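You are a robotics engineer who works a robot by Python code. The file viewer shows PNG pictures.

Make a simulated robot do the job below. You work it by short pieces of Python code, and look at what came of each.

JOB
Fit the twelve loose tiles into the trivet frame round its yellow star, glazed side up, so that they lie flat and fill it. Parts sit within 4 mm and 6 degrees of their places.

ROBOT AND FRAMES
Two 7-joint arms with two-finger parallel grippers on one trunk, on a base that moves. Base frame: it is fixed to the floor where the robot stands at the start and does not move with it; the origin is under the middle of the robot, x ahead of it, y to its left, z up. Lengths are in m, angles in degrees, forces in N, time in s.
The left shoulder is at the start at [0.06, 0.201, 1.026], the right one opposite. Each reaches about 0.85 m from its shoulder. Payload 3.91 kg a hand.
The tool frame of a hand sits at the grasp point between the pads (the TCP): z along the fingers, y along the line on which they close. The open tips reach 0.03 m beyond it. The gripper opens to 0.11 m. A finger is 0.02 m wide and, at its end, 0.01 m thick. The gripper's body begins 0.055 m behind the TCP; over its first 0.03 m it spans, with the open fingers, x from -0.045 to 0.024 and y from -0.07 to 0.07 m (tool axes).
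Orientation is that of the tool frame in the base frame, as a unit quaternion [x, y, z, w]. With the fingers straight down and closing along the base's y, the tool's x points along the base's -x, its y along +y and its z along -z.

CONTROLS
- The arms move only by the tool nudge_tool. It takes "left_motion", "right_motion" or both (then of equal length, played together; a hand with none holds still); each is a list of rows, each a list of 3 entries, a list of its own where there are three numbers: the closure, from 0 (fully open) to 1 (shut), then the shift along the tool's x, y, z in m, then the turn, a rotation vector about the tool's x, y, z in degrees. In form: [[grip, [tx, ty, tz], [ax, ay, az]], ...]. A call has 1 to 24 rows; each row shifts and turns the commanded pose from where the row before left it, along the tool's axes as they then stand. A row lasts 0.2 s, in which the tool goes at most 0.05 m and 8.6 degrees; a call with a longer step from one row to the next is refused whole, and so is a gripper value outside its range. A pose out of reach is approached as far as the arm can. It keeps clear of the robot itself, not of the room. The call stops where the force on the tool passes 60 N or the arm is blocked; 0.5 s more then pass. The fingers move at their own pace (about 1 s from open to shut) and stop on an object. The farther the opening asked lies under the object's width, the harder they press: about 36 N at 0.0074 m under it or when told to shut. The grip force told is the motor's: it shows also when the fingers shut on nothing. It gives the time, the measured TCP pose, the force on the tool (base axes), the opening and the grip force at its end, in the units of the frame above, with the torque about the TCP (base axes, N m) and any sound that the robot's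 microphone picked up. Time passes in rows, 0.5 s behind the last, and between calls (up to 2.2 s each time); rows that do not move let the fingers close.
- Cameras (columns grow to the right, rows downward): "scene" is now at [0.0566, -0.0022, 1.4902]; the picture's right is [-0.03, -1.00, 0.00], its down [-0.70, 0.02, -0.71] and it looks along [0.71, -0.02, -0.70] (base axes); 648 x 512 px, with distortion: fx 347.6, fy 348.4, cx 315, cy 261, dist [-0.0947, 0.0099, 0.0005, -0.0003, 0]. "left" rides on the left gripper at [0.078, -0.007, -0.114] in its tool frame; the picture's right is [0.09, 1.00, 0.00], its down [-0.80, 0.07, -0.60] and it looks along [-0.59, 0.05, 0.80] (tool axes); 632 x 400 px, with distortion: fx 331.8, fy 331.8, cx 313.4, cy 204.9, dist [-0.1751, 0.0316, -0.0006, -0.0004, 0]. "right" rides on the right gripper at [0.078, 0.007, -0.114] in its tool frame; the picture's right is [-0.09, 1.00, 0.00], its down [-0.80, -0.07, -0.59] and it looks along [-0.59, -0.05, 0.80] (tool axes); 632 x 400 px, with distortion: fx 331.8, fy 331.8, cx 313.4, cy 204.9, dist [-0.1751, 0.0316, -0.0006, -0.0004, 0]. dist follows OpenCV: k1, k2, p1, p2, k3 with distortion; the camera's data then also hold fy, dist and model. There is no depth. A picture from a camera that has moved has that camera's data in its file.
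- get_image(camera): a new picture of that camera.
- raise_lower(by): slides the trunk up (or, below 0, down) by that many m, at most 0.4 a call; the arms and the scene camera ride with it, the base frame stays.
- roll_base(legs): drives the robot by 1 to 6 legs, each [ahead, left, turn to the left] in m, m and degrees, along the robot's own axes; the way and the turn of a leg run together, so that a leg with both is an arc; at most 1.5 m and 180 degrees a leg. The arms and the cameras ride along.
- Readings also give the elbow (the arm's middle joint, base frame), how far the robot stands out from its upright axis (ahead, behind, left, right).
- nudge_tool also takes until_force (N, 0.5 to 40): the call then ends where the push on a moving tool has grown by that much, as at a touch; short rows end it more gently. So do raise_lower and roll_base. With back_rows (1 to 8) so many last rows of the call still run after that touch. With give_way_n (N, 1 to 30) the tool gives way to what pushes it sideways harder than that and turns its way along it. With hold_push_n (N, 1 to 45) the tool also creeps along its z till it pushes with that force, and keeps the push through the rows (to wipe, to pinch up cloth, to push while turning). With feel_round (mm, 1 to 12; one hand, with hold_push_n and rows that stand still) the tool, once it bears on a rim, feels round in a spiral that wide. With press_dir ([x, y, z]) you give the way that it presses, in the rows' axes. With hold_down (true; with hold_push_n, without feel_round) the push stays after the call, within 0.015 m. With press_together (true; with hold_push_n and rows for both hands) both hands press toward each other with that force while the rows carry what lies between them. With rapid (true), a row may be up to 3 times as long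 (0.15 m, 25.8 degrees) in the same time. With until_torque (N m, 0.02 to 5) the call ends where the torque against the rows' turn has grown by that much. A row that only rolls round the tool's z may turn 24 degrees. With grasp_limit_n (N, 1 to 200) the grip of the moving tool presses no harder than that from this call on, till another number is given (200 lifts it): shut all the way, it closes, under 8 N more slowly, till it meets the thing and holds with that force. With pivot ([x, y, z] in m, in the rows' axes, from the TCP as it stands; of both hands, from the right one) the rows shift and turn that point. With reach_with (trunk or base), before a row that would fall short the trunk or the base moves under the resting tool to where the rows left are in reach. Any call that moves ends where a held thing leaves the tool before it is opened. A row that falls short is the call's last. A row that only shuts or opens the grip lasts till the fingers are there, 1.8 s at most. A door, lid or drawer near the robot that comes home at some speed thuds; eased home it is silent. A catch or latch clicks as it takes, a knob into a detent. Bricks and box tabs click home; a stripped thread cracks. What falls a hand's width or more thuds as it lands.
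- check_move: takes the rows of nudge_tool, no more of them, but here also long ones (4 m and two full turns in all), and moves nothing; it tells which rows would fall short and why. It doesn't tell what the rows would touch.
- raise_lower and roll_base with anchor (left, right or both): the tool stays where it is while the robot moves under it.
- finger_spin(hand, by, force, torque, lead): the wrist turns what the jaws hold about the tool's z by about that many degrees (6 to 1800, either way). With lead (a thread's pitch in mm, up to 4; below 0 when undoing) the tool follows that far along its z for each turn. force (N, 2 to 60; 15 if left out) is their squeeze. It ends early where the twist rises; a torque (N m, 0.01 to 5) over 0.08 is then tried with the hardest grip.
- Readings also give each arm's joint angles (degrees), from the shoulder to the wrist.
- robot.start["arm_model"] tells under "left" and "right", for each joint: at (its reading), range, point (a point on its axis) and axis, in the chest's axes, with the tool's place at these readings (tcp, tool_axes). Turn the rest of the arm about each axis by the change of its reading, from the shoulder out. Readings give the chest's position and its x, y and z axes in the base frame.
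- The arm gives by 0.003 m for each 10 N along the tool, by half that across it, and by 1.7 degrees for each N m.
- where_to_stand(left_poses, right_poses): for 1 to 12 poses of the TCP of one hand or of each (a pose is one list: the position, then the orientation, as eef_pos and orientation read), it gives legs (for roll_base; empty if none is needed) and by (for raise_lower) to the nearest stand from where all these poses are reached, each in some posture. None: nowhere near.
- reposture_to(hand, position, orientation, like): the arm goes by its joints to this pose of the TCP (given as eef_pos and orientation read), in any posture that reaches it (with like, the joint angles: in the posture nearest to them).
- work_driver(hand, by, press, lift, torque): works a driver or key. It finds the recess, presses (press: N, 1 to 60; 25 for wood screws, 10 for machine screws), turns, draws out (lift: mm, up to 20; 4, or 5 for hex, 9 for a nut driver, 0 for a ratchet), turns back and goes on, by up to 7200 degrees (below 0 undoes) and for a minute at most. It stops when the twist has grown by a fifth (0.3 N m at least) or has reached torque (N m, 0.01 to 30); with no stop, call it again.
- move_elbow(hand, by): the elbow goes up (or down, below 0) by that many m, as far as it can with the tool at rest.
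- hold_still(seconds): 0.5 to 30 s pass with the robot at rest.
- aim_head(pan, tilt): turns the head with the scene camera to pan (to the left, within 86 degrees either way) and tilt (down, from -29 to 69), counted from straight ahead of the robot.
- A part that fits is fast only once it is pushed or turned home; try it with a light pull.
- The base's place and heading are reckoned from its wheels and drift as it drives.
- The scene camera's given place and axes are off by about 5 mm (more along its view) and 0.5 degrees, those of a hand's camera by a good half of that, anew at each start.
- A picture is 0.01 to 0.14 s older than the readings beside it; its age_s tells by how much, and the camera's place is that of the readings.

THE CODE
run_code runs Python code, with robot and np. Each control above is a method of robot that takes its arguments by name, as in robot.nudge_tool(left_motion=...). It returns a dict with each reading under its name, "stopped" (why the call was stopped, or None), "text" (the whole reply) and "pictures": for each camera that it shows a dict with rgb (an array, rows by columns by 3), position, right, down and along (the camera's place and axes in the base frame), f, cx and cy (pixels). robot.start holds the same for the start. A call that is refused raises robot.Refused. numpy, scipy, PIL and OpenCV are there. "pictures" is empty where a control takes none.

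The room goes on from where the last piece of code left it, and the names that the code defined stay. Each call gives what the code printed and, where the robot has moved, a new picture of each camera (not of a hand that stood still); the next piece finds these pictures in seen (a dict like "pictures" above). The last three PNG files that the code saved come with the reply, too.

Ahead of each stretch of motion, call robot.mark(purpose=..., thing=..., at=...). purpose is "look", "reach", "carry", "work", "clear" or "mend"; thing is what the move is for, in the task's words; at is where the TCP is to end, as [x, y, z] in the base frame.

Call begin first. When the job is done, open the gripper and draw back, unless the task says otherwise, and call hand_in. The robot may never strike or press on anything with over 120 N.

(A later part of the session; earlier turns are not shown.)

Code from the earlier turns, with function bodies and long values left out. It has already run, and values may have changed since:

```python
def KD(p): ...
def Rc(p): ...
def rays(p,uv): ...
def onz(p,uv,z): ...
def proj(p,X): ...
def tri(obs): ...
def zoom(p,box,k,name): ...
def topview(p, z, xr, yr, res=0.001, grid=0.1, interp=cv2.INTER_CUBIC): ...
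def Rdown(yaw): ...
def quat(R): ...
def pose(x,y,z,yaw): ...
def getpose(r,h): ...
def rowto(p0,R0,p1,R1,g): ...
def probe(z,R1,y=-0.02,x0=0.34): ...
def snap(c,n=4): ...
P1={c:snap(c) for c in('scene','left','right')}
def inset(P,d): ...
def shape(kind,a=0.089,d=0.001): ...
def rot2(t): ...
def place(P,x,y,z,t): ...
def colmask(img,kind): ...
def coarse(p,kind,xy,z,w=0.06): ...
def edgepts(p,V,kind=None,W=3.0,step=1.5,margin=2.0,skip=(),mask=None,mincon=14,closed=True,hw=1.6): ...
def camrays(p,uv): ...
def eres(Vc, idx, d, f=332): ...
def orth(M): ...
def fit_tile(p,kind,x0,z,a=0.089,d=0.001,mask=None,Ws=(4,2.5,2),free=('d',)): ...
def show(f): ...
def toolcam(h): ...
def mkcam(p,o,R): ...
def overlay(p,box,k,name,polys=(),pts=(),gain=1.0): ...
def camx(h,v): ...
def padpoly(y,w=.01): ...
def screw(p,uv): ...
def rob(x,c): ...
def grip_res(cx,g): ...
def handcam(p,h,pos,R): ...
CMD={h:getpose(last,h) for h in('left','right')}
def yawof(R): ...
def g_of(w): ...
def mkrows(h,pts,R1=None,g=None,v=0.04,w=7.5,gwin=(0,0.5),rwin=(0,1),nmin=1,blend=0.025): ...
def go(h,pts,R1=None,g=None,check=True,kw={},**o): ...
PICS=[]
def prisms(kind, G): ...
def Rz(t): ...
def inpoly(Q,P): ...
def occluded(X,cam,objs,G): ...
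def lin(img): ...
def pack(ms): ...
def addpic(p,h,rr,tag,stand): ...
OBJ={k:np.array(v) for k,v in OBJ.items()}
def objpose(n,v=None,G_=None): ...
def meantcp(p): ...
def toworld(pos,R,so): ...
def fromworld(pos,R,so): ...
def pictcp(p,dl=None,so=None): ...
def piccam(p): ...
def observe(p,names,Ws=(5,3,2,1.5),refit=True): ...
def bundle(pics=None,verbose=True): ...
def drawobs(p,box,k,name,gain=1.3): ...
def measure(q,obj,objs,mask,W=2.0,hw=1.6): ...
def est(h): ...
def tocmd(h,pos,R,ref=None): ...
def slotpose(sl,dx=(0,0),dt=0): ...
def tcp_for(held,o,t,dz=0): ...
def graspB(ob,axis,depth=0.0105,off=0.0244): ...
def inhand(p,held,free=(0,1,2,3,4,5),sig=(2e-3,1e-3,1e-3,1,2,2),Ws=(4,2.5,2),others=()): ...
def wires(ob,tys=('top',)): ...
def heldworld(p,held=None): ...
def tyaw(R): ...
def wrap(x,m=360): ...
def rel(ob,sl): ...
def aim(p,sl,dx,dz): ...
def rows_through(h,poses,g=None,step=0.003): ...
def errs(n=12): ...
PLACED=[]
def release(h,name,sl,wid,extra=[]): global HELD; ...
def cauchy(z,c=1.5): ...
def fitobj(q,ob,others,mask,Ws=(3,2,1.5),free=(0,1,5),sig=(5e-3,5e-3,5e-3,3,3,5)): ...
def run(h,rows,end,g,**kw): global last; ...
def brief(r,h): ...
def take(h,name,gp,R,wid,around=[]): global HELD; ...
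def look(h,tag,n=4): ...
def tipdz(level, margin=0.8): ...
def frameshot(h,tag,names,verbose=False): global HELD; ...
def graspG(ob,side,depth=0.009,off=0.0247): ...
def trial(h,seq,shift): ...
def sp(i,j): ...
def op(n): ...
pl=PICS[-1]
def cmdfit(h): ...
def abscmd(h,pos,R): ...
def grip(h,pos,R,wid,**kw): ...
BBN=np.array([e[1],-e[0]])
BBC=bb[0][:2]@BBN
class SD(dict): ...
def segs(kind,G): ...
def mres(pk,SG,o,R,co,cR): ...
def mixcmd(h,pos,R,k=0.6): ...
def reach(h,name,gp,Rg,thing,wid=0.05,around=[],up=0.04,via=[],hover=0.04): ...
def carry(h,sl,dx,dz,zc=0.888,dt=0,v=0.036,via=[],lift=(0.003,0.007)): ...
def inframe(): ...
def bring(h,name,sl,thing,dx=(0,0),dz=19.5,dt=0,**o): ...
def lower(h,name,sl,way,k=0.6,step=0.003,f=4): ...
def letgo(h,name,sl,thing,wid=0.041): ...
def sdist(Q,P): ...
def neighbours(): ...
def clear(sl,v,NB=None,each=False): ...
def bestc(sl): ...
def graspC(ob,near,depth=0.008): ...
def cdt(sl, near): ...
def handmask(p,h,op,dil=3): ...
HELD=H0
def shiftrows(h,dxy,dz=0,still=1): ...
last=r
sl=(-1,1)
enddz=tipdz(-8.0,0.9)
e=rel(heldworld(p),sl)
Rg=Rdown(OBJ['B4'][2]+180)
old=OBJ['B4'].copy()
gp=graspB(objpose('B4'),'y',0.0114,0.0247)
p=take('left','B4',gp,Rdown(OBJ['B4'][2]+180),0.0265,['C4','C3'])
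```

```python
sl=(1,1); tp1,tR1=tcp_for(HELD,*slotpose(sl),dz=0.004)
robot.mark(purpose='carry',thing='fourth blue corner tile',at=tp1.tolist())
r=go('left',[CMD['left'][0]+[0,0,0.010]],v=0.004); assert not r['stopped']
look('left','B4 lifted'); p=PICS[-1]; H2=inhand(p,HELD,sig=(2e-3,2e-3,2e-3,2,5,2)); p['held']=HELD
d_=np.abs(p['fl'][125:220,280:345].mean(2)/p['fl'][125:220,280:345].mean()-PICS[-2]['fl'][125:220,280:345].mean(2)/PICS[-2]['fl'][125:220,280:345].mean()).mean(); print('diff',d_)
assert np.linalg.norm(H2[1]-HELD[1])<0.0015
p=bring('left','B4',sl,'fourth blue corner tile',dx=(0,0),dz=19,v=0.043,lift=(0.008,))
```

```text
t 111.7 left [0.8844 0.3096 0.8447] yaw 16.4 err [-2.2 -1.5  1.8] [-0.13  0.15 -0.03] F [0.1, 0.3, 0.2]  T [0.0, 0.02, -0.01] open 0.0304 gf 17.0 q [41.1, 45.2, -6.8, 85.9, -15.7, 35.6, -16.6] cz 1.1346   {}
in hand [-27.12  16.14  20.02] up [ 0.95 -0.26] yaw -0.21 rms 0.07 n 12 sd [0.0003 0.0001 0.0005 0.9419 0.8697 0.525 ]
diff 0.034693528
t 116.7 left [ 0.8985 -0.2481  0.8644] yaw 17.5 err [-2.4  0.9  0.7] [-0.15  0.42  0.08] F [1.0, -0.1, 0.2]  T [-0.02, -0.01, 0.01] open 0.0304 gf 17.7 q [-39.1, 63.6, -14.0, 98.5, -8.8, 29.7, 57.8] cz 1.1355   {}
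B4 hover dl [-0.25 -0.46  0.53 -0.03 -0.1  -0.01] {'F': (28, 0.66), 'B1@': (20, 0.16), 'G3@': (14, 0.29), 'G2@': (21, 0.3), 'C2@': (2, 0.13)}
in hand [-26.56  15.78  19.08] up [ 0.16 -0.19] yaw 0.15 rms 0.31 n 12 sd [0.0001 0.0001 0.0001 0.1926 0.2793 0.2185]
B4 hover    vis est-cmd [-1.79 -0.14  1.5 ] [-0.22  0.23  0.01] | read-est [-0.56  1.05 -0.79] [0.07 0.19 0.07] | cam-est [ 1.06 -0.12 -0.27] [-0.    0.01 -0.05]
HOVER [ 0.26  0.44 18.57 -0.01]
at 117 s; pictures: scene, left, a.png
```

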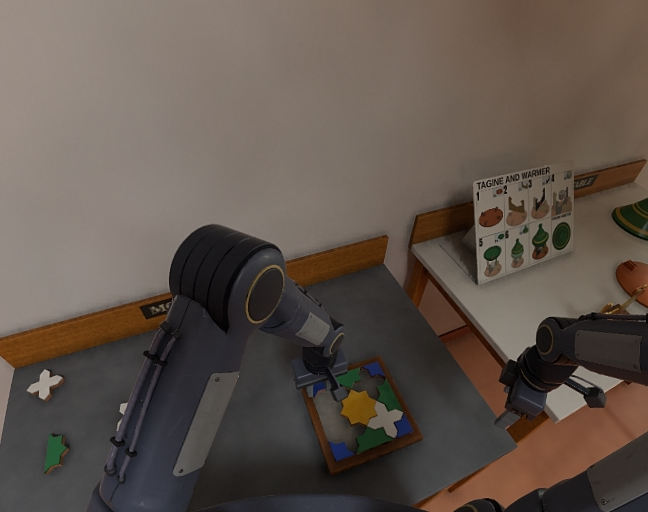

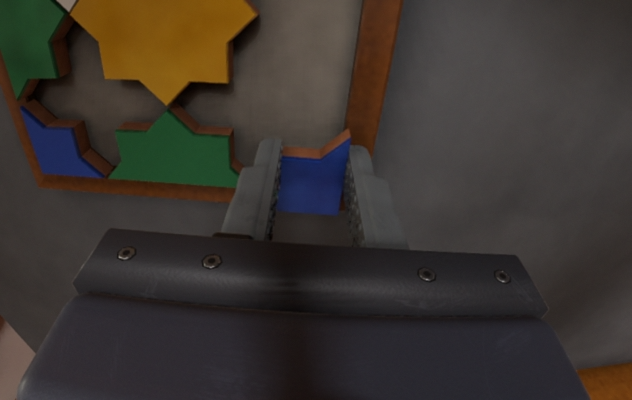

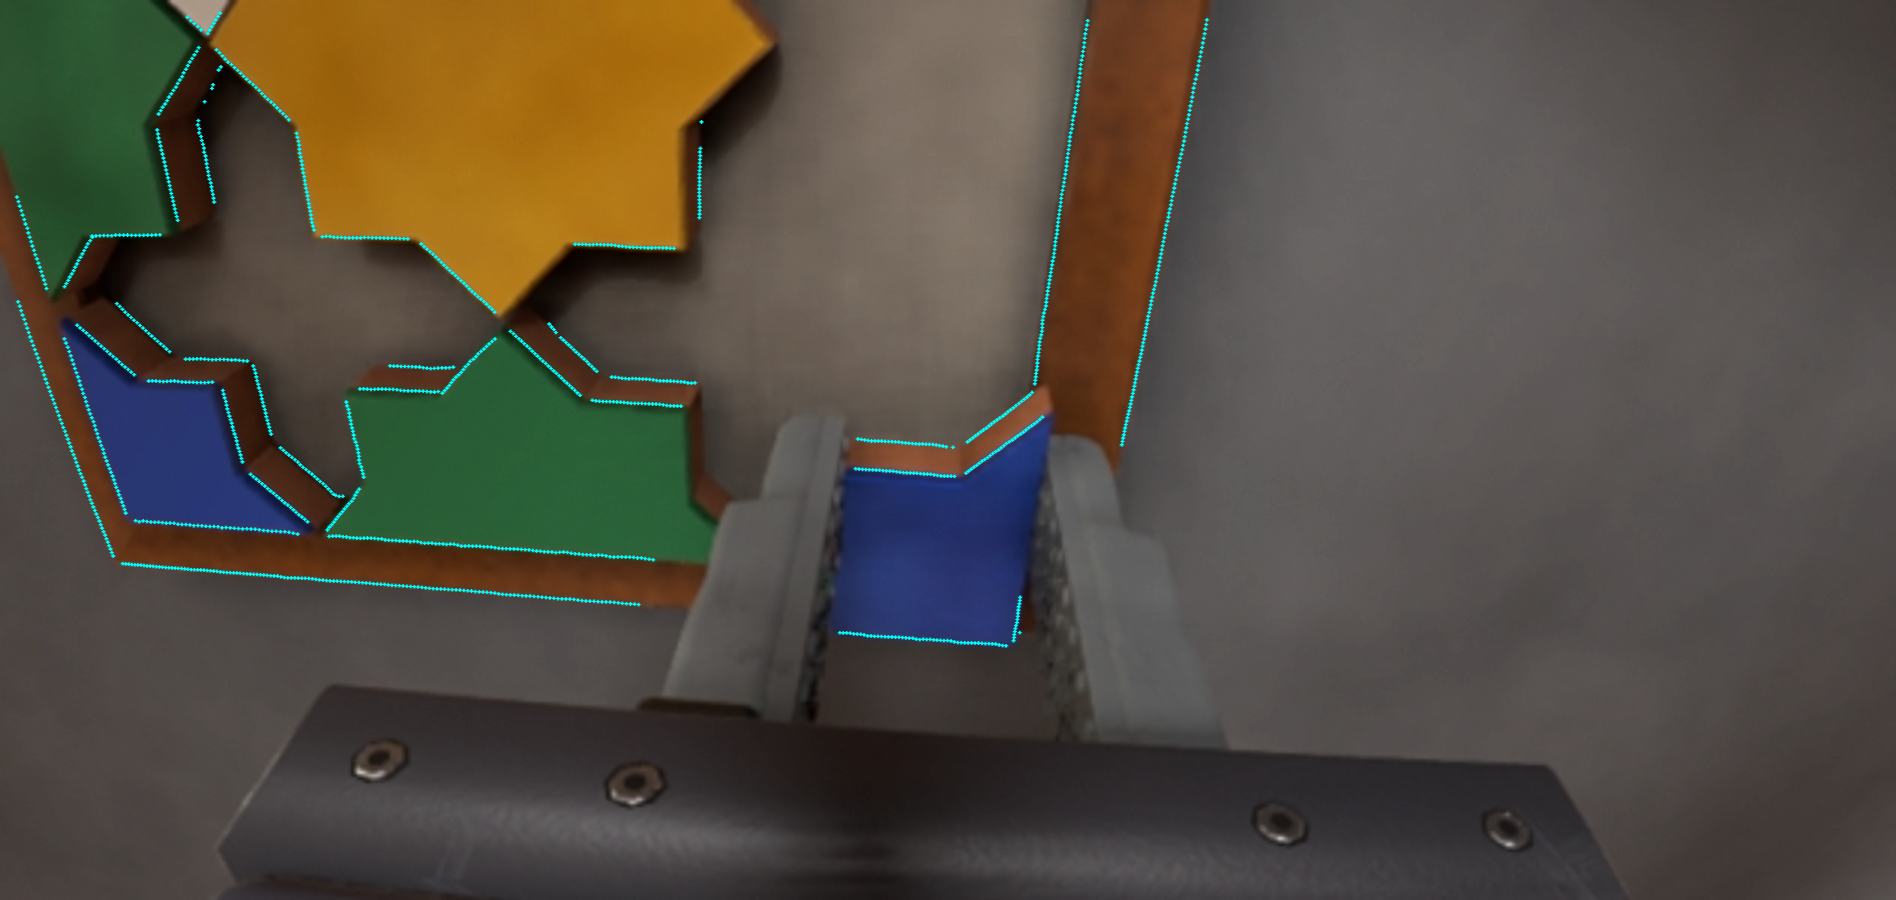

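```python
enddz=tipdz(-8.0,0.7)
p=lower('left','B4',sl,[((-0.3,0),16),((-0.4,-0.1),6.0),((0.8,1.0),enddz)])
e=rel(heldworld(p),sl)
assert e[2]<6 and e[0]>-0.4 and e[1]>-0.1
p=letgo('left','B4',sl,'fourth blue corner tile')
gp,Rg=graspG(objpose('G1'),1,0.0112,0.0247)
p=reach('left','G1',gp,Rg,'fourth green edge tile',around=['C3','C1'])
```

```text
t 118.2 left [ 0.899  -0.2483  0.8501] yaw 17.5 err [-2.3 -0.2  1.4] [-0.1   0.36  0.07] F [-0.9, 0.1, -0.7]  T [0.01, 0.03, 0.02] open 0.0304 gf 17.7 q [-38.5, 65.7, -14.0, 98.0, -8.8, 28.0, 57.8] cz 1.1355   {}
B4 low dl [-0.48 -0.72  0.13  0.01 -0.06 -0.05] {'F': (29, 0.43), 'B1@': (20, 0.19), 'G3@': (12, 0.22), 'G2@': (25, 0.36), 'C2@': (2, 0.08)}
in hand [-26.56  15.82  19.08] up [ 0.17 -0.18] yaw 0.13 rms 0.27 n 12 sd [0.0001 0.0001 0.0001 0.1925 0.2794 0.2165]
B4 low      vis est-cmd [-2.41 -0.79  1.98] [-0.14  0.2  -0.01] | read-est [ 0.16  0.59 -0.55] [0.04 0.16 0.08] | cam-est [0.79 0.85 0.29] [-0.06 -0.04  0.03]
LOW [0.07 0.73 4.04 0.  ] aim ((0.8, 1.0), np.float64(3.620817685590782))
t 119.0 left [ 0.8987 -0.2479  0.8504] yaw 17.5 err [-2.6  0.2  1.7] [0.01 0.38 0.07] F [0.4, 0.0, -0.1] [-0.17, -0.1, -0.2] T [-0.02, -0.03, 0.02] open 0.0412 gf 0.1 q [-38.6, 65.6, -14.0, 98.0, -8.8, 28.1, 57.8] cz 1.1355   {}
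B4 free dl [-0.47 -0.67  0.2   0.04 -0.07 -0.02] {'F': (31, 0.42), 'B1@': (20, 0.17), 'G3@': (10, 0.11), 'G2@': (23, 0.33), 'C2@': (2, 0.09), 'B4@': (17, 0.37)}
B4 free     vis est-cmd [-2.69 -0.38  2.39] [-0.02  0.22  0.02] | read-est [ 0.14  0.58 -0.66] [0.04 0.16 0.05] | cam-est [0.79 0.76 0.26] [-0.11 -0.01 -0.01]
B1@ [ 0.14 -0.66  0.   -0.5 ] seen
B2@ [ 0.1  -0.69  0.   -0.09] 
G4@ [-0.62  1.4   0.    0.07] 
G3@ [-0.84 -0.53  0.   -0.3 ] seen
G2@ [ 0.5  -0.71  0.   -0.12] seen
C2@ [-0.12  0.57  0.    0.56] seen
B3@ [-0.31  0.33  0.   -0.18] 
B4@ [-1.16 -0.19  0.   -0.19] seen
free fit [-0.27 -0.02 -1.32 -0.42] tilt [-1.7 -0. ] 0.20496586039405085 [0.0002 0.0001 0.0003 0.4317 0.6432 0.1938]
t 123.6 left [0.789  0.3402 0.8786] yaw 17.4 err [-3.   1.7  5.3] [-0.14  0.33 -0.03] F [-0.8, 0.0, 0.7]  T [0.01, -0.01, -0.01] open 0.051 gf 0.1 q [53.6, 34.6, -3.6, 96.5, -16.6, 33.4, -25.6] cz 1.1355   {}
G1 [  0.758    0.3464 -72.4903] {'G1': (13, 0.16), 'C3': (38, 0.14)}
G1 pre      vis est-cmd [-2.33  1.13  4.36] [-0.19  0.34 -0.  ] | read-est [-0.63  0.52  0.96] [ 0.05 -0.01 -0.02] | cam-est [-0.87  0.37 -1.27] [-0.04 -0.02 -0.09]
at 124 s; pictures: scene, left, a.png, b.png
```

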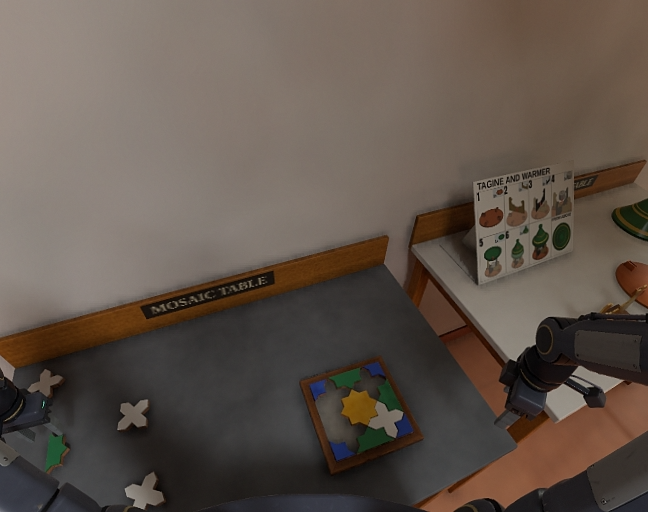

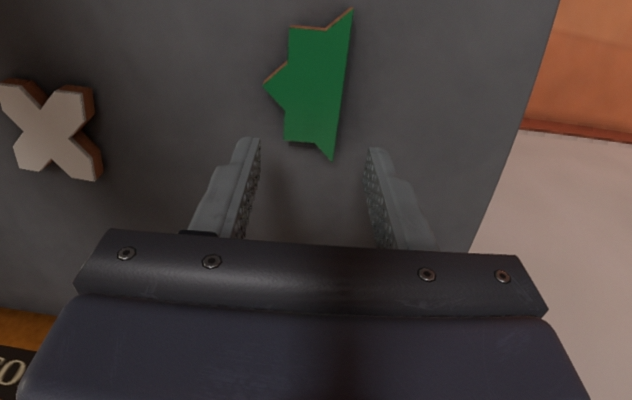

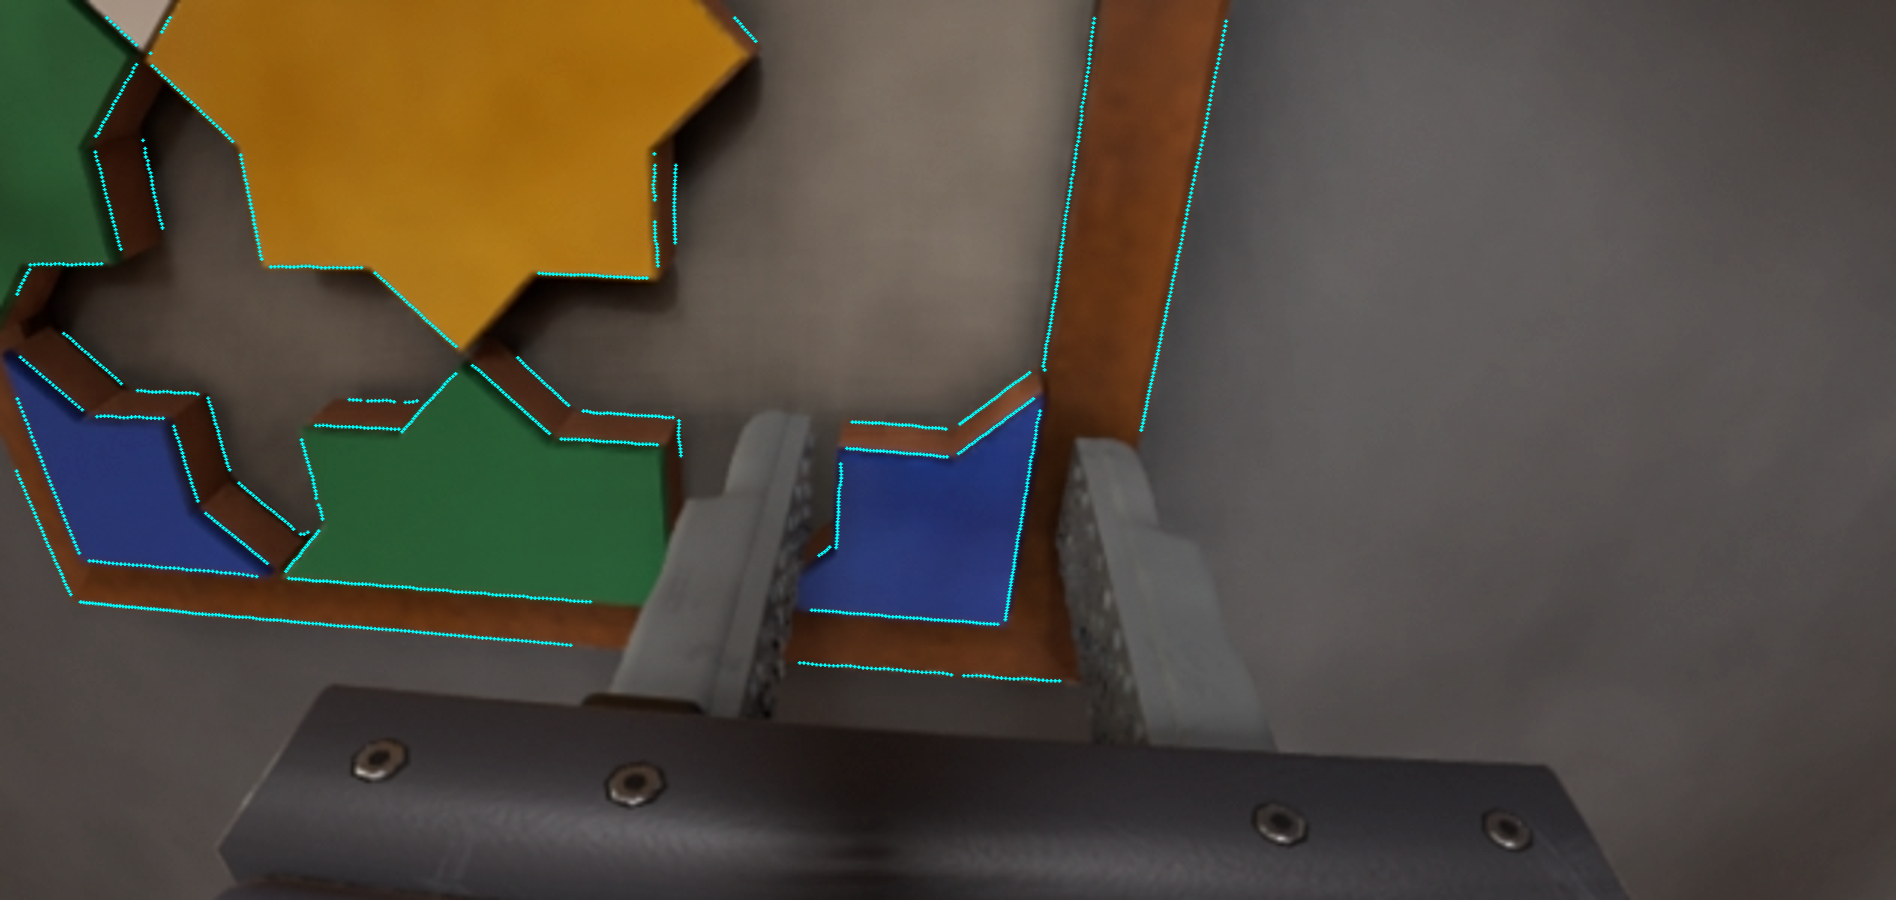

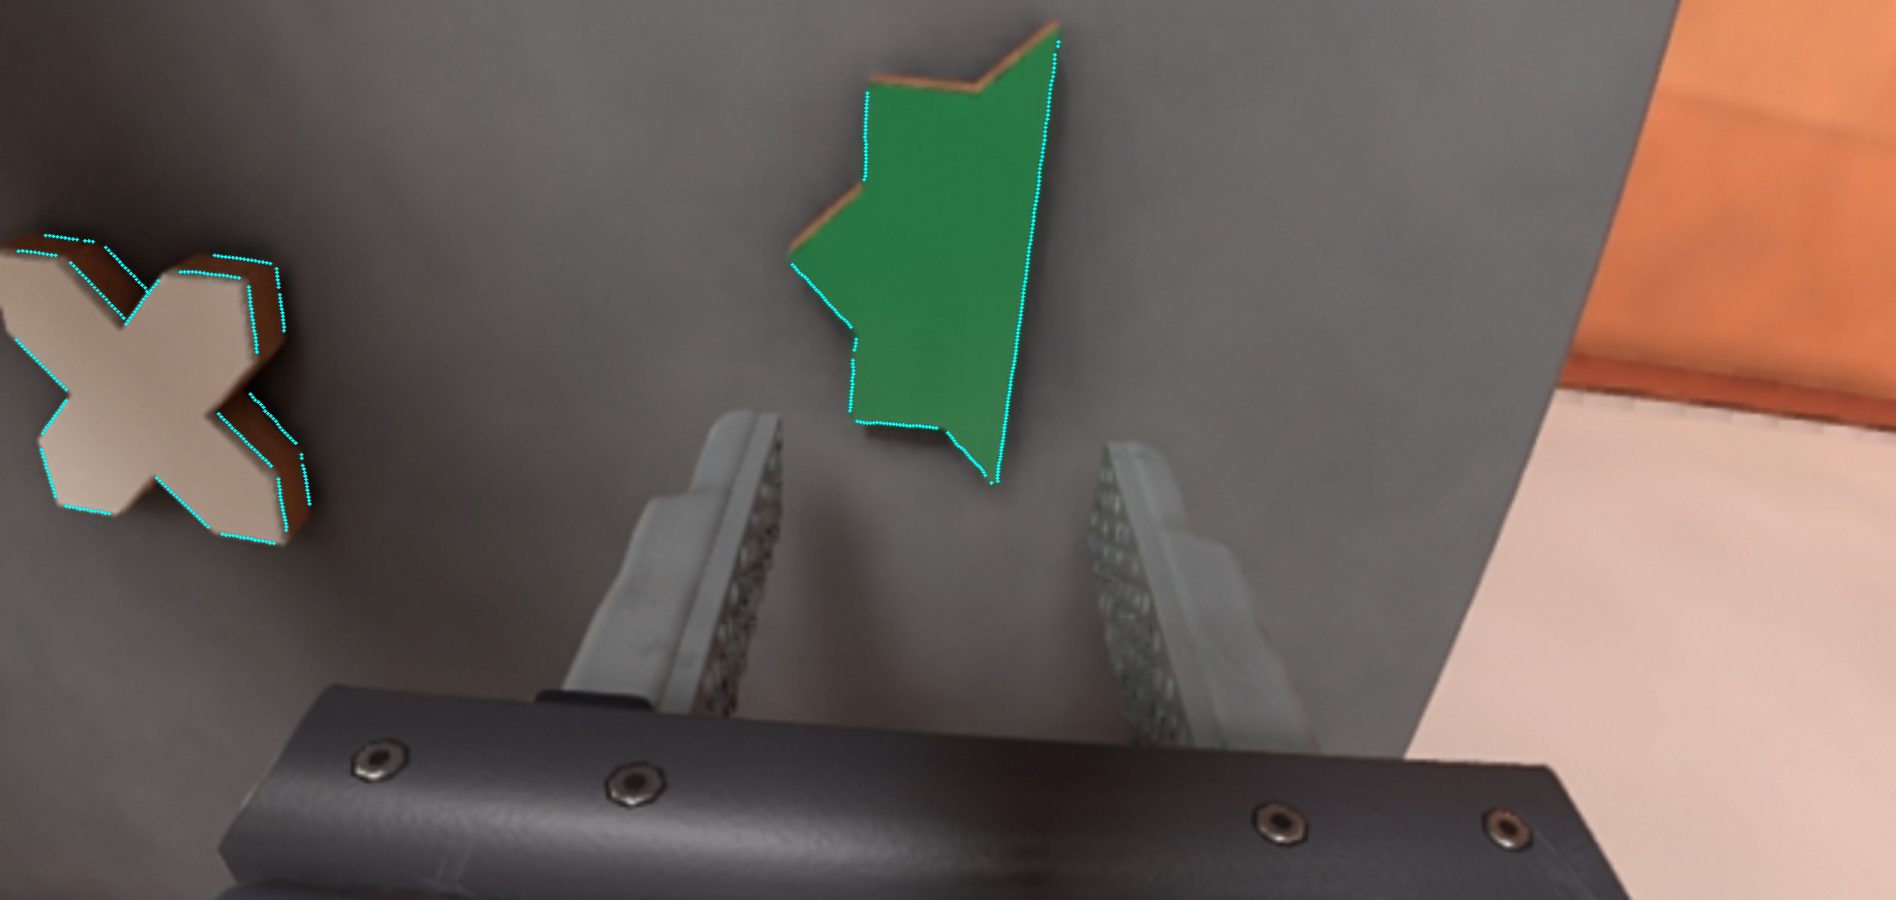

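```python
gp,Rg=graspG(objpose('G1'),1,0.0114,0.0247)
p=take('left','G1',gp,Rg,0.0262,['C3']); H0=HELD
assert abs(last['left_opening']-0.0304)<0.0008 and HELD[1][2]<0.0208
sl=(0,1); tp1,tR1=tcp_for(HELD,*slotpose(sl),dz=0.004)
robot.mark(purpose='carry',thing='fourth green edge tile',at=tp1.tolist())
r=go('left',[CMD['left'][0]+[0,0,0.010]],v=0.005); assert not r['stopped']
p=bring('left','G1',sl,'fourth green edge tile',dx=(-0.4,0),dz=19.5,v=0.043,lift=(0.008,))
for m,s_ in PLACED: print(m,rel(objpose(m),s_))
```

```text
t 126.2 left [0.7905 0.3382 0.8335] yaw 17.5 err [-1.7  0.7  2.5] [0.12 0.16 0.18] F [-0.1, 0.2, 0.6] [-0.04, 0.1, 0.02] T [0.03, -0.02, -0.03] open 0.0306 gf 17.7 q [53.9, 40.8, -4.5, 95.4, -17.1, 27.7, -24.8] cz 1.1355   {}
pred [24.6083 15.879  18.3935]
in hand [24.69 15.83 17.82] up [0.03 0.41] yaw -90.15 rms 0.21 n 13 sd [0.0001 0.     0.0002 0.2374 0.2412 0.0892]
G1 pre      vis est-cmd [-2.31  1.16  4.36] [-0.19  0.33 -0.  ] | read-est [-0.65  0.49  0.96] [ 0.05 -0.   -0.03] | cam-est [-0.89  0.33 -1.27] [-0.04 -0.02 -0.09]
G1 held     vis est-cmd [-2.33  0.35  2.73] [0.11 0.17 0.1 ] | read-est [ 0.6   0.31 -0.2 ] [ 0.01 -0.01  0.08] | cam-est [-0.35  0.12  0.34] [-0.02 -0.03 -0.02]
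t 127.5 left [0.7898 0.3379 0.8434] yaw 17.5 err [-2.4  0.4  2.4] [0.12 0.16 0.18] F [-0.6, -0.3, -0.9]  T [-0.02, -0.01, 0.01] open 0.0306 gf 18.3 q [53.8, 39.3, -4.4, 96.0, -17.0, 28.6, -24.9] cz 1.1355   {}
t 132.5 left [ 0.8615 -0.2618  0.8661] yaw 17.1 err [-2.2 -0.9  3.5] [-0.02  0.01 -0.  ] F [0.1, -0.2, -0.5]  T [0.01, -0.03, 0.01] open 0.0306 gf 17.5 q [-44.5, 63.0, -14.6, 104.0, -7.2, 25.9, 60.8] cz 1.1346   {}
G1 hover dl [-0.1   0.62  0.38  0.    0.02 -0.03] {'F': (40, 0.67), 'B1@': (20, 0.15), 'G3@': (11, 0.12), 'G2@': (14, 0.18), 'C2@': (8, 0.02), 'B4@': (12, 0.2)}
in hand [24.68 15.89 17.64] up [0.04 0.54] yaw -89.99 rms 0.38 n 13 sd [0.0001 0.     0.0001 0.1816 0.2154 0.0845]
G1 hover    vis est-cmd [-1.76  0.21  3.04] [-0.08  0.   -0.15] | read-est [-0.42 -1.12  0.43] [0.05 0.01 0.14] | cam-est [ 0.62 -0.11 -1.19] [-0.05 -0.05 -0.09]
HOVER [ 0.25  0.47 20.59 -0.31]
B1@ [ 0.13 -0.65  0.   -0.5 ]
B2@ [ 0.11 -0.68  0.   -0.09]
G4@ [-0.61  1.4   0.    0.07]
G3@ [-0.81 -0.53  0.   -0.31]
G2@ [ 0.5  -0.72  0.   -0.12]
C2@ [-0.11  0.57  0.    0.55]
B3@ [-0.29  0.32  0.   -0.18]
B4@ [-1.14 -0.18  0.   -0.1 ]
at 133 s; pictures: scene, left, a.png
```

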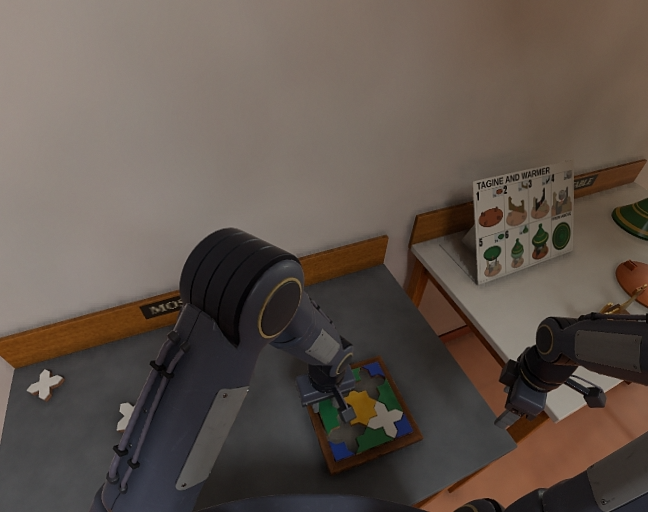

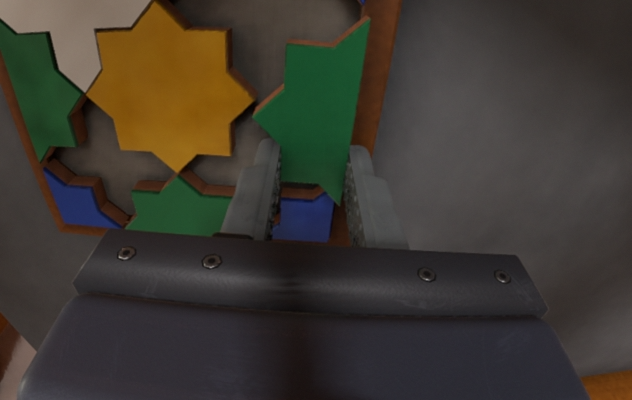

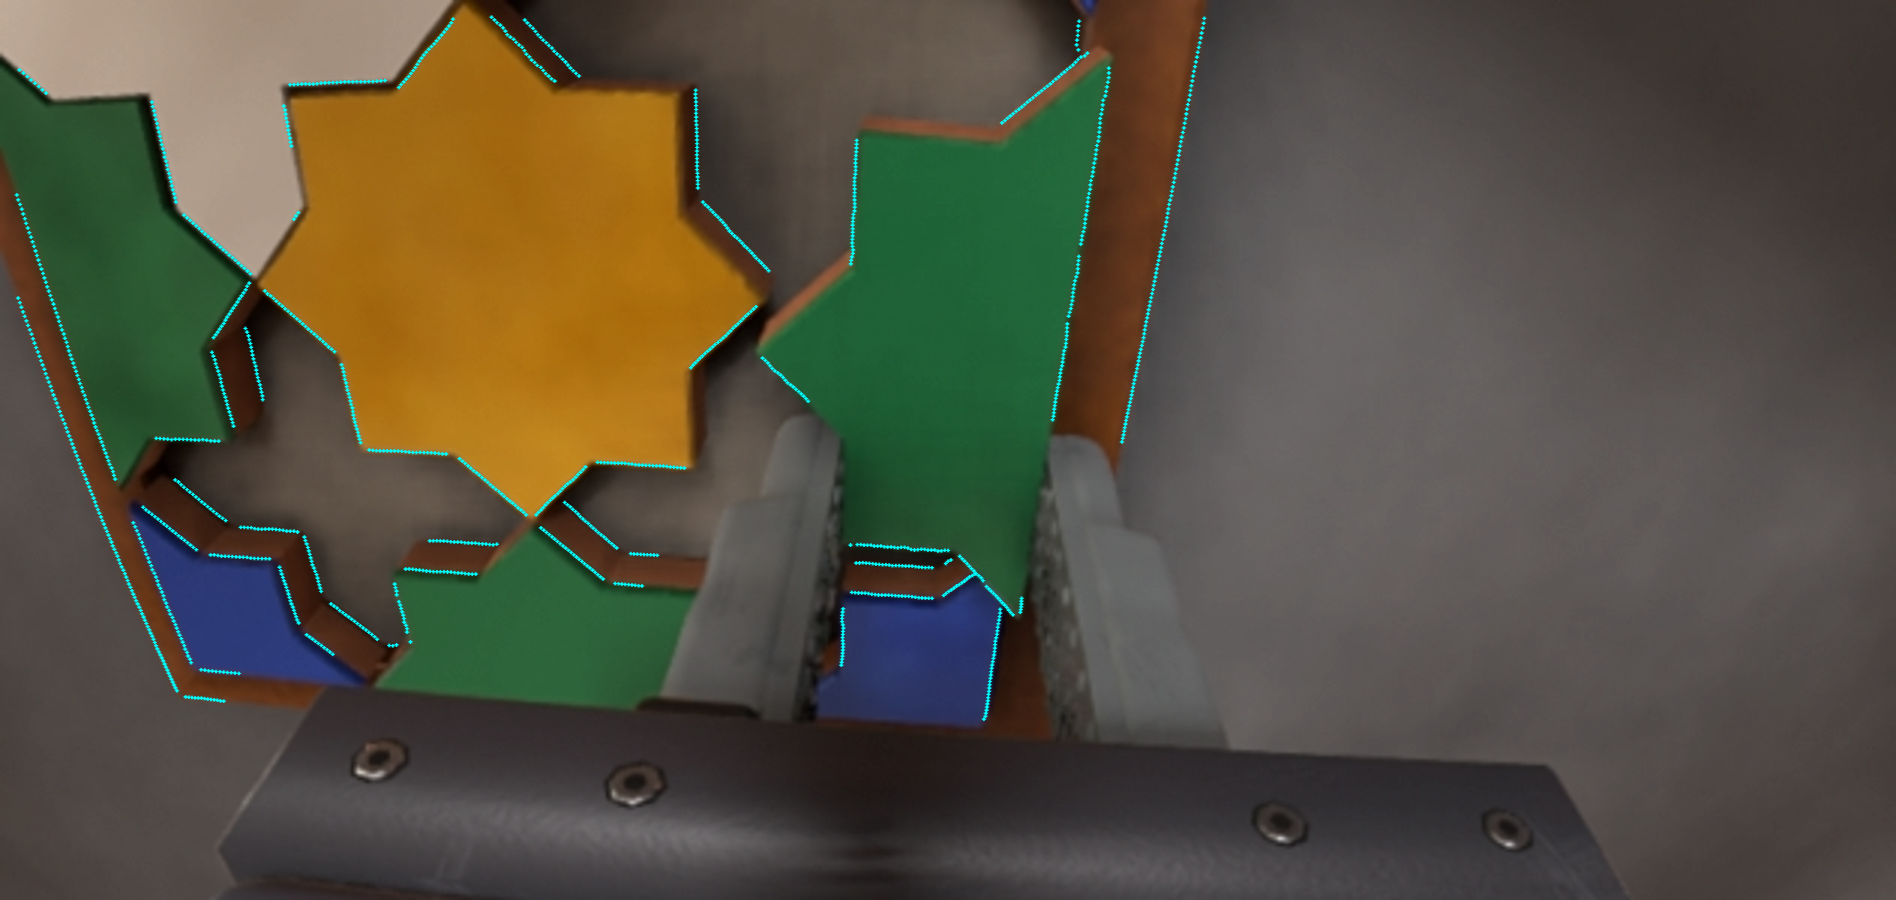

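```python
enddz=tipdz(-8.0,0.6)
p=lower('left','G1',sl,[((-0.3,0.3),17),((-0.2,0.3),6.7),((-0.2,1.3),enddz)],k=0.8)
e=rel(heldworld(p),sl)
if e[2]<6.5 and -1.0<e[0]<0.2 and e[1]>0.3: p=letgo('left','G1',sl,'fourth green edge tile')
```

```text
t 134.8 left [ 0.8616 -0.2602  0.8493] yaw 17.5 err [-1.8  0.6  0.6] [0.09 0.06 0.08] F [0.6, -1.5, 0.0]  T [0.01, -0.02, -0.02] open 0.0306 gf 17.7 q [-44.1, 65.4, -14.7, 103.6, -6.9, 23.9, 61.1] cz 1.1346 STOP stopped in row 7 (left hand): the force on the tool changed by as much as was asked; the commanded pose now lies on the row's line, as far along as the tool got {}
G1 low dl [-0.11 -0.19  0.36 -0.02  0.01 -0.  ] {'F': (42, 0.46), 'B1@': (18, 0.16), 'G3@': (12, 0.14), 'G2@': (14, 0.17), 'C2@': (6, 0.03), 'B4@': (10, 0.18)}
in hand [24.59 15.89 17.74] up [0.15 0.36] yaw -89.88 rms 0.41 n 11 sd [0.0001 0.     0.0001 0.1917 0.2083 0.0823]
G1 low      vis est-cmd [-2.69  0.61  1.36] [-0.03  0.04  0.05] | read-est [ 0.91 -0.   -0.72] [0.13 0.01 0.03] | cam-est [-0.7   0.38  0.01] [-0.1  -0.03 -0.02]
LOW [-0.83  1.09  4.85  0.06] aim ((-0.2, 1.3), np.float64(4.960944272849485))
t 135.6 left [ 0.861  -0.2614  0.8505] yaw 17.5 err [-2.4 -0.6  1.8] [0.09 0.06 0.08] F [-0.8, -0.1, 0.0] [0.0, -0.24, -0.41] T [0.01, 0.04, 0.0] open 0.0415 gf 0.1 q [-44.2, 65.4, -14.7, 103.4, -6.8, 24.1, 61.2] cz 1.1346   {}
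G1 free dl [-0.8   0.06 -0.37  0.    0.04  0.01] {'F': (42, 0.61), 'B1@': (18, 0.16), 'G3@': (12, 0.12), 'G2@': (10, 0.17), 'C2@': (6, 0.03), 'B3@': (2, 0.37), 'B4@': (12, 0.18), 'G1@': (13, 0.34)}
G1 free     vis est-cmd [-2.81 -0.21  1.74] [0.03 0.08 0.06] | read-est [ 0.43 -0.38  0.1 ] [ 0.07 -0.03  0.01] | cam-est [1.16 0.27 0.63] [-0.07 -0.04 -0.03]
B1@ [ 0.13 -0.64  0.   -0.49] seen
B2@ [ 0.12 -0.68  0.   -0.09] 
G4@ [-0.6   1.41  0.    0.07] 
G3@ [-0.79 -0.53  0.   -0.31] seen
G2@ [ 0.52 -0.72  0.   -0.12] seen
C2@ [-0.09  0.57  0.    0.55] seen
B3@ [-0.31  0.36  0.   -0.13] seen
B4@ [-1.05 -0.24  0.   -0.16] seen
G1@ [-1.05  0.4   0.    0.15] seen
free fit [-0.73  0.37  0.17  0.26] tilt [ 0.9 -1.1] 0.3525688172760564 [0.0003 0.0001 0.0003 0.597  0.6496 0.0847]
at 136 s; pictures: scene, left, a.png
```

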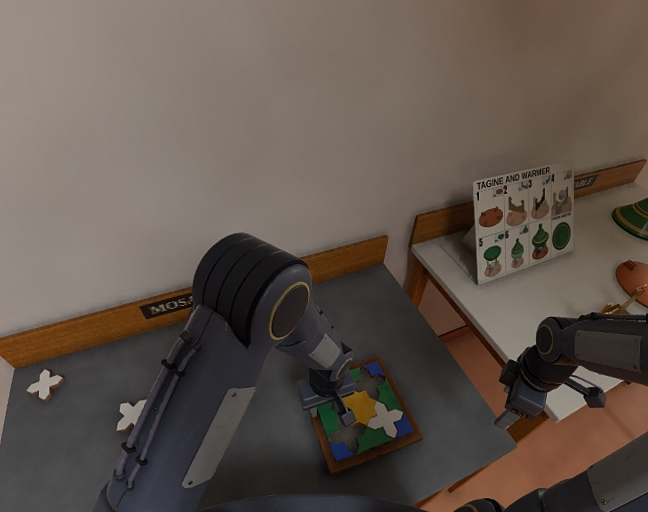

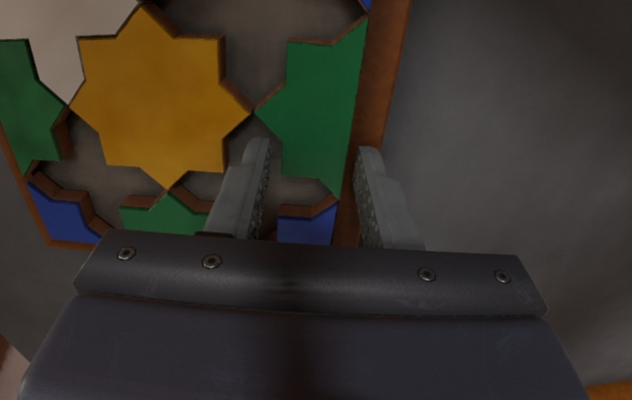

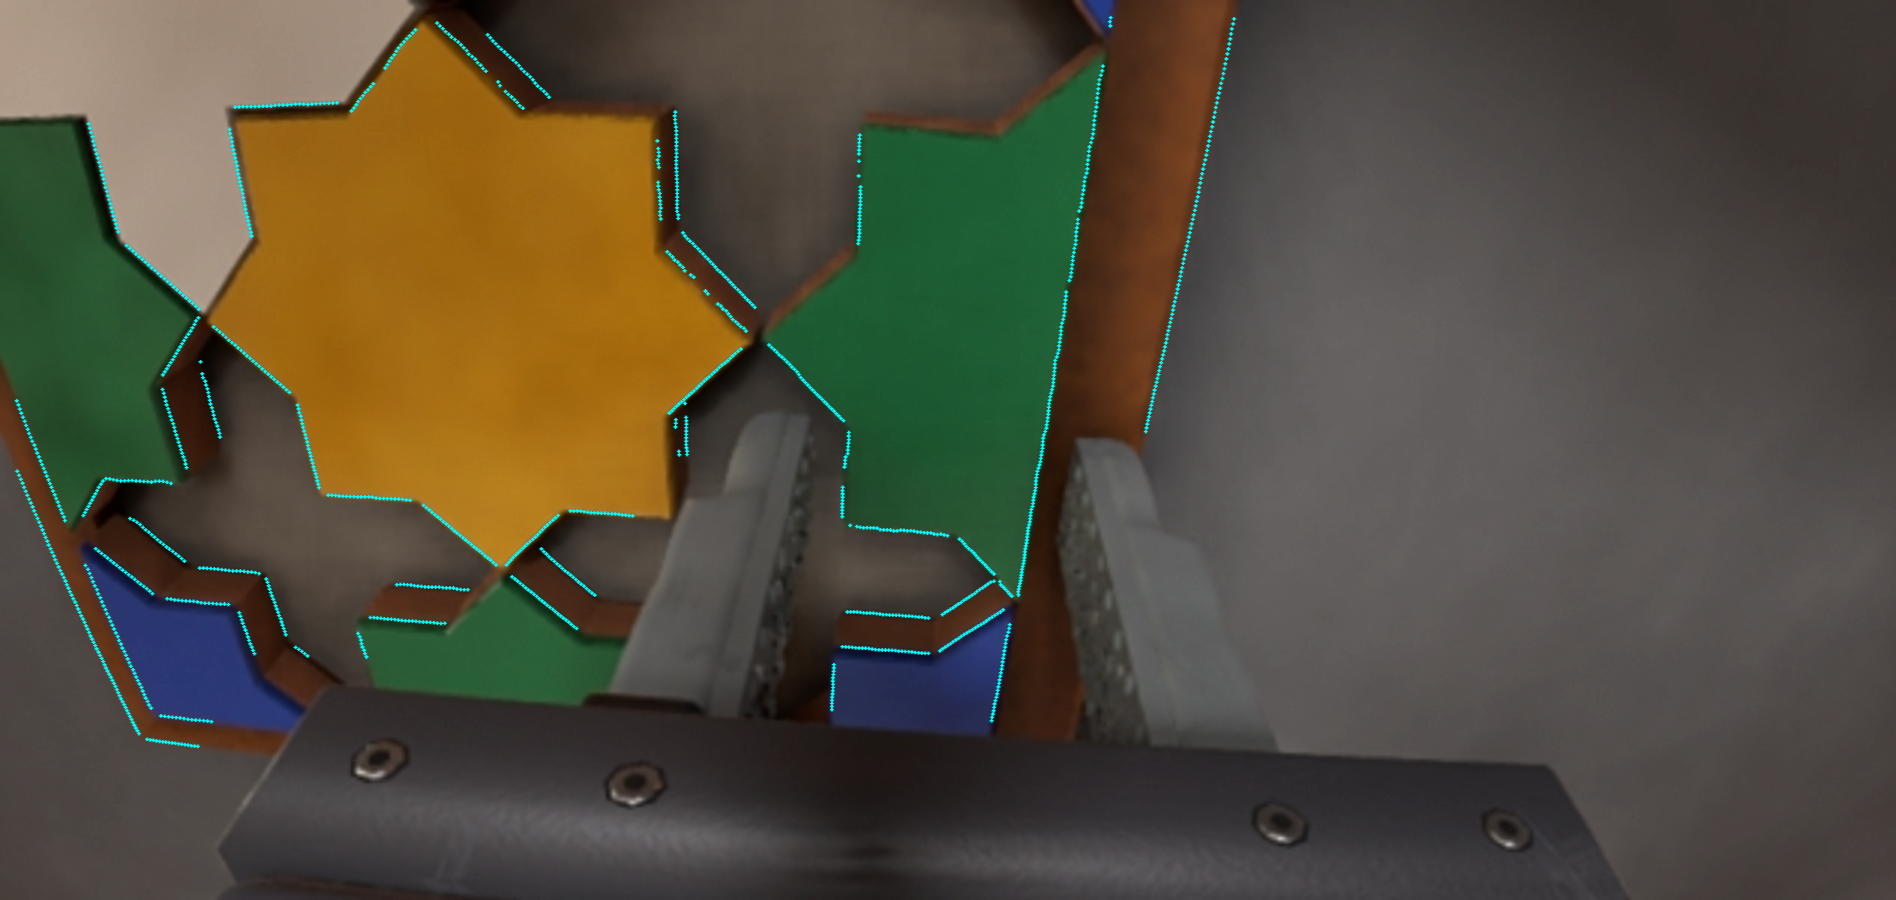

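```python
for s_ in((.5,-.5),(.5,.5),(-.5,.5)): c,m=bestc(s_); print(s_,c,m,clear(s_,(*c,0),each=True))
for n in('C1','C3','C4'): print(n,OBJ[n])
def trial2(h,seq):
    p_,R_=CMD[h]; rows=[]
    for pos,yaw in seq: q_=np.array(pos,float); rows.append(rowto(p_,R_,q_,Rdown(yaw),0.5)); p_,R_=q_,Rdown(yaw)
    print([a[1] for a in seq],robot.check_move(**{h+'_motion':rows})['text'][:220])
up=lambda v:[v[0],v[1],0.888]
trial2('left',[(up(CMD['left'][0]),17),(op('C3'),11),(sp(.045,-.045),-27.5)])
trial2('left',[(up(CMD['left'][0]),17),(op('C3'),101),(sp(.045,-.045),152.5)])
trial2('left',[(up(CMD['left'][0]),17),(op('C4'),-20),(sp(.045,.045),-117.5)])
trial2('left',[(up(CMD['left'][0]),17),([0.80,0.08,0.888],-57),(op('C1'),-57),([0.80,0.08,0.888],-57),(sp(-.045,.045),-27.5)])
errs(20)
```

```text
(0.5, -0.5) [ 0.  -0.3] 1.18 {'S': 1.57, 'B1@': 1.64, 'G3@': 1.88, 'G2@': 1.18, 'C2@': 2.65, 'rim': 1.2}
(0.5, 0.5) [-0.51 -0.17] 0.95 {'S': 1.06, 'G2@': 2.05, 'B4@': 0.95, 'G1@': 2.03, 'rim': 1.67}
(-0.5, 0.5) [-0.52  0.69] 0.81 {'S': 2.09, 'G4@': 0.82, 'C2@': 2.34, 'B3@': 1.12, 'G1@': 0.91, 'rim': 0.81}
C1 [ 0.6871  0.1053 78.2818]
C3 [ 0.8493  0.177  55.9318]
C4 [ 0.9186  0.4299 25.3883]
[17, 11, -27.5] every row is in reach
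[17, 101, 152.5] every row is in reach
[17, -20, -117.5] every row is in reach
[17, -57, -57, -57, -27.5] every row is in reach
C2 hover    vis est-cmd [ 2.45 -2.82 -0.4 ] [ 0.06  0.06 -0.11] | read-est [-0.32 -0.11 -0.04] [ 0.03 -0.04  0.02] | cam-est [ 0.4   1.08 -1.32] [ 0.09  0.02 -0.09]
C2 low      vis est-cmd [ 2.83 -4.13  0.09] [ 0.26  0.01 -0.29] | read-est [-0.3  -0.02  0.49] [-0.26 -0.05  0.03] | cam-est [ 1.48 -0.7  -0.7 ] [-0.19  0.07 -0.06]
C2 low2     vis est-cmd [ 2.94 -3.75 -0.21] [ 0.    0.08 -0.33] | read-est [-0.68 -0.37  0.4 ] [-0.   -0.12  0.07] | cam-est [-0.06 -0.43 -0.2 ] [ 0.08  0.03 -0.02]
C2 free     vis est-cmd [ 3.1  -3.64  0.5 ] [0.13 0.15 0.2 ] | read-est [-0.44 -1.19  0.19] [ 0.16 -0.01 -0.14] | cam-est [-0.03 -0.14  0.02] [ 0.01  0.03 -0.03]
B3 pre      vis est-cmd [-2.16 -0.27  0.76] [-0.07 -0.11 -0.11] | read-est [ 0.67 -0.1  -0.1 ] [-0.06 -0.04  0.03] | cam-est [ 0.11 -0.2  -0.52] [ 0.01 -0.03 -0.09]
B3 held     vis est-cmd [-1.43 -0.06  1.26] [-0.12 -0.13  0.01] | read-est [ 0.69 -0.92  0.28] [-0.05  0.02 -0.04] | cam-est [ 0.85  1.4  -0.24] [-0.06 -0.05  0.02]
B3 hover    vis est-cmd [-2.14 -0.1   1.16] [-0.28  0.08  0.04] | read-est [ 0.07 -0.13  0.65] [ 0.13 -0.04  0.04] | cam-est [ 1.44 -0.59  0.04] [ 0.03 -0.1  -0.11]
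B3 low      vis est-cmd [-1.85 -0.04  2.32] [-0.29 -0.01  0.02] | read-est [-0.33  0.02  1.13] [ 0.13 -0.08  0.07] | cam-est [ 0.01  0.02 -1.01] [ 0.08 -0.01 -0.04]
B3 free     vis est-cmd [-2.48  0.75  1.18] [-0.19  0.02  0.01] | read-est [-1.5  -0.07  0.26] [0.12 0.02 0.08] | cam-est [1.5  1.45 0.01] [ 0.05 -0.08  0.02]
B4 pre      vis est-cmd [-2.22 -2.03  1.15] [-0.14  0.02 -0.11] | read-est [ 0.25 -0.32  0.19] [0.05 0.03 0.08] | cam-est [-0.34  0.4  -0.79] [-0.07 -0.03 -0.03]
B4 held     vis est-cmd [-3.22 -1.34  0.88] [-0.19  0.14 -0.12] | read-est [-0.17  0.59  0.21] [0.06 0.01 0.09] | cam-est [ 0.62  0.27 -0.64] [-0.07 -0.04 -0.07]
B4 lifted       est-cmd [-1.96 -0.92  1.82] [-0.22  0.11 -0.12] | read-est [-0.23 -0.53 -0.03] [0.09 0.04 0.09] | cam-est [0.23 0.53 0.03] [-0.09 -0.04 -0.09]
B4 hover    vis est-cmd [-1.73 -0.07  1.53] [-0.2   0.22  0.02] | read-est [-0.63  0.98 -0.82] [0.05 0.2  0.06] | cam-est [ 0.99 -0.19 -0.3 ] [-0.02  0.02 -0.06]
B4 low      vis est-cmd [-2.38 -0.74  1.99] [-0.13  0.19  0.  ] | read-est [ 0.13  0.55 -0.56] [0.03 0.17 0.07] | cam-est [0.76 0.8  0.28] [-0.07 -0.03  0.02]
B4 free     vis est-cmd [-2.62 -0.39  2.39] [-0.01  0.2   0.01] | read-est [ 0.06  0.59 -0.66] [0.02 0.18 0.06] | cam-est [0.71 0.77 0.27] [-0.13  0.    0.01]
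G1 pre      vis est-cmd [-2.3   1.14  4.34] [-0.19  0.33  0.  ] | read-est [-0.66  0.51  0.98] [ 0.05 -0.   -0.03] | cam-est [-0.9   0.36 -1.25] [-0.04 -0.02 -0.09]
G1 held     vis est-cmd [-2.32  0.33  2.73] [0.11 0.17 0.1 ] | read-est [ 0.59  0.34 -0.2 ] [ 0.01 -0.01  0.08] | cam-est [-0.36  0.14  0.34] [-0.02 -0.03 -0.02]
G1 hover    vis est-cmd [-1.7   0.21  3.04] [-0.07  0.   -0.15] | read-est [-0.48 -1.12  0.43] [0.05 0.01 0.15] | cam-est [ 0.56 -0.11 -1.19] [-0.06 -0.05 -0.08]
G1 low      vis est-cmd [-2.65  0.6   1.37] [-0.03  0.04  0.05] | read-est [ 0.86  0.01 -0.74] [0.12 0.02 0.03] | cam-est [-0.75  0.39 -0.01] [-0.1  -0.03 -0.02]
G1 free     vis est-cmd [-2.81 -0.21  1.74] [0.03 0.08 0.06] | read-est [ 0.43 -0.38  0.1 ] [ 0.07 -0.03  0.01] | cam-est [1.16 0.27 0.63] [-0.07 -0.04 -0.03]
at 136 s; pictures: scene
```

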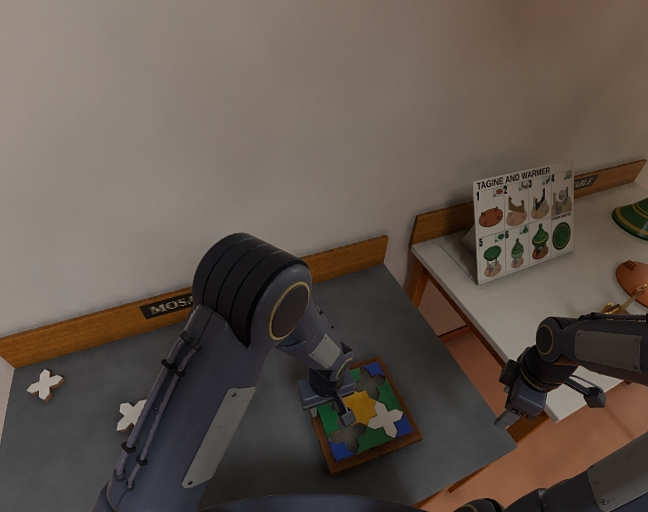

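```python
def onplane(p,uv,off=0):
    d=rays(p,uv); o=np.array(p['position']); t=(BBC+off-o[:2]@BBN)/(d[:,:2]@BBN); return o+d*t[:,None]
q=piccam(pl); X=lambda v,z,off=0:np.r_[BBN*(BBC+off)+np.array([-BBN[1],BBN[0]])*v,z]
v4=OBJ['C4'][:2]@[-BBN[1],BBN[0]]
overlay(q,(440,40,632,180),8,'a.png',[[X(v4-.15,0.8),X(v4+.1,0.8),X(v4+.1,0.9),X(v4-.15,0.9)]],[],1.5)
q=P1['scene']; overlay(q,(20,250,200,360),8,'c.png',[[X(v4-.15,0.8),X(v4+.1,0.8),X(v4+.1,0.9),X(v4-.15,0.9)]],[],1.5)
gp,Rg=graspC(objpose('C3'),11,0.0102)
p=reach('left','C3',gp,Rg,'second white cross tile',wid=0.078,around=['C4'],hover=0.036)
```

```text
t 139.3 left [0.8502 0.177  0.8713] yaw 10.7 err [-4.3  0.7  2.1] [-0.07  0.35 -0.05] F [0.3, 0.6, 0.7]  T [0.02, 0.02, 0.01] open 0.0765 gf 0.1 q [23.8, 36.0, -13.2, 112.0, -23.0, 23.2, -2.1] cz 1.1366   {}
C3 [ 0.8492  0.177  55.9551] {'C3': (34, 0.13), 'C4': (20, 0.1)}
C3 pre      vis est-cmd [-3.05  0.74  2.01] [-0.1   0.21 -0.11] | read-est [-1.27  0.01  0.07] [0.03 0.14 0.05] | cam-est [-0.43 -0.68 -0.1 ] [-0.15 -0.01 -0.02]
at 139 s; pictures: scene, left, a.png, c.png, b.png
```

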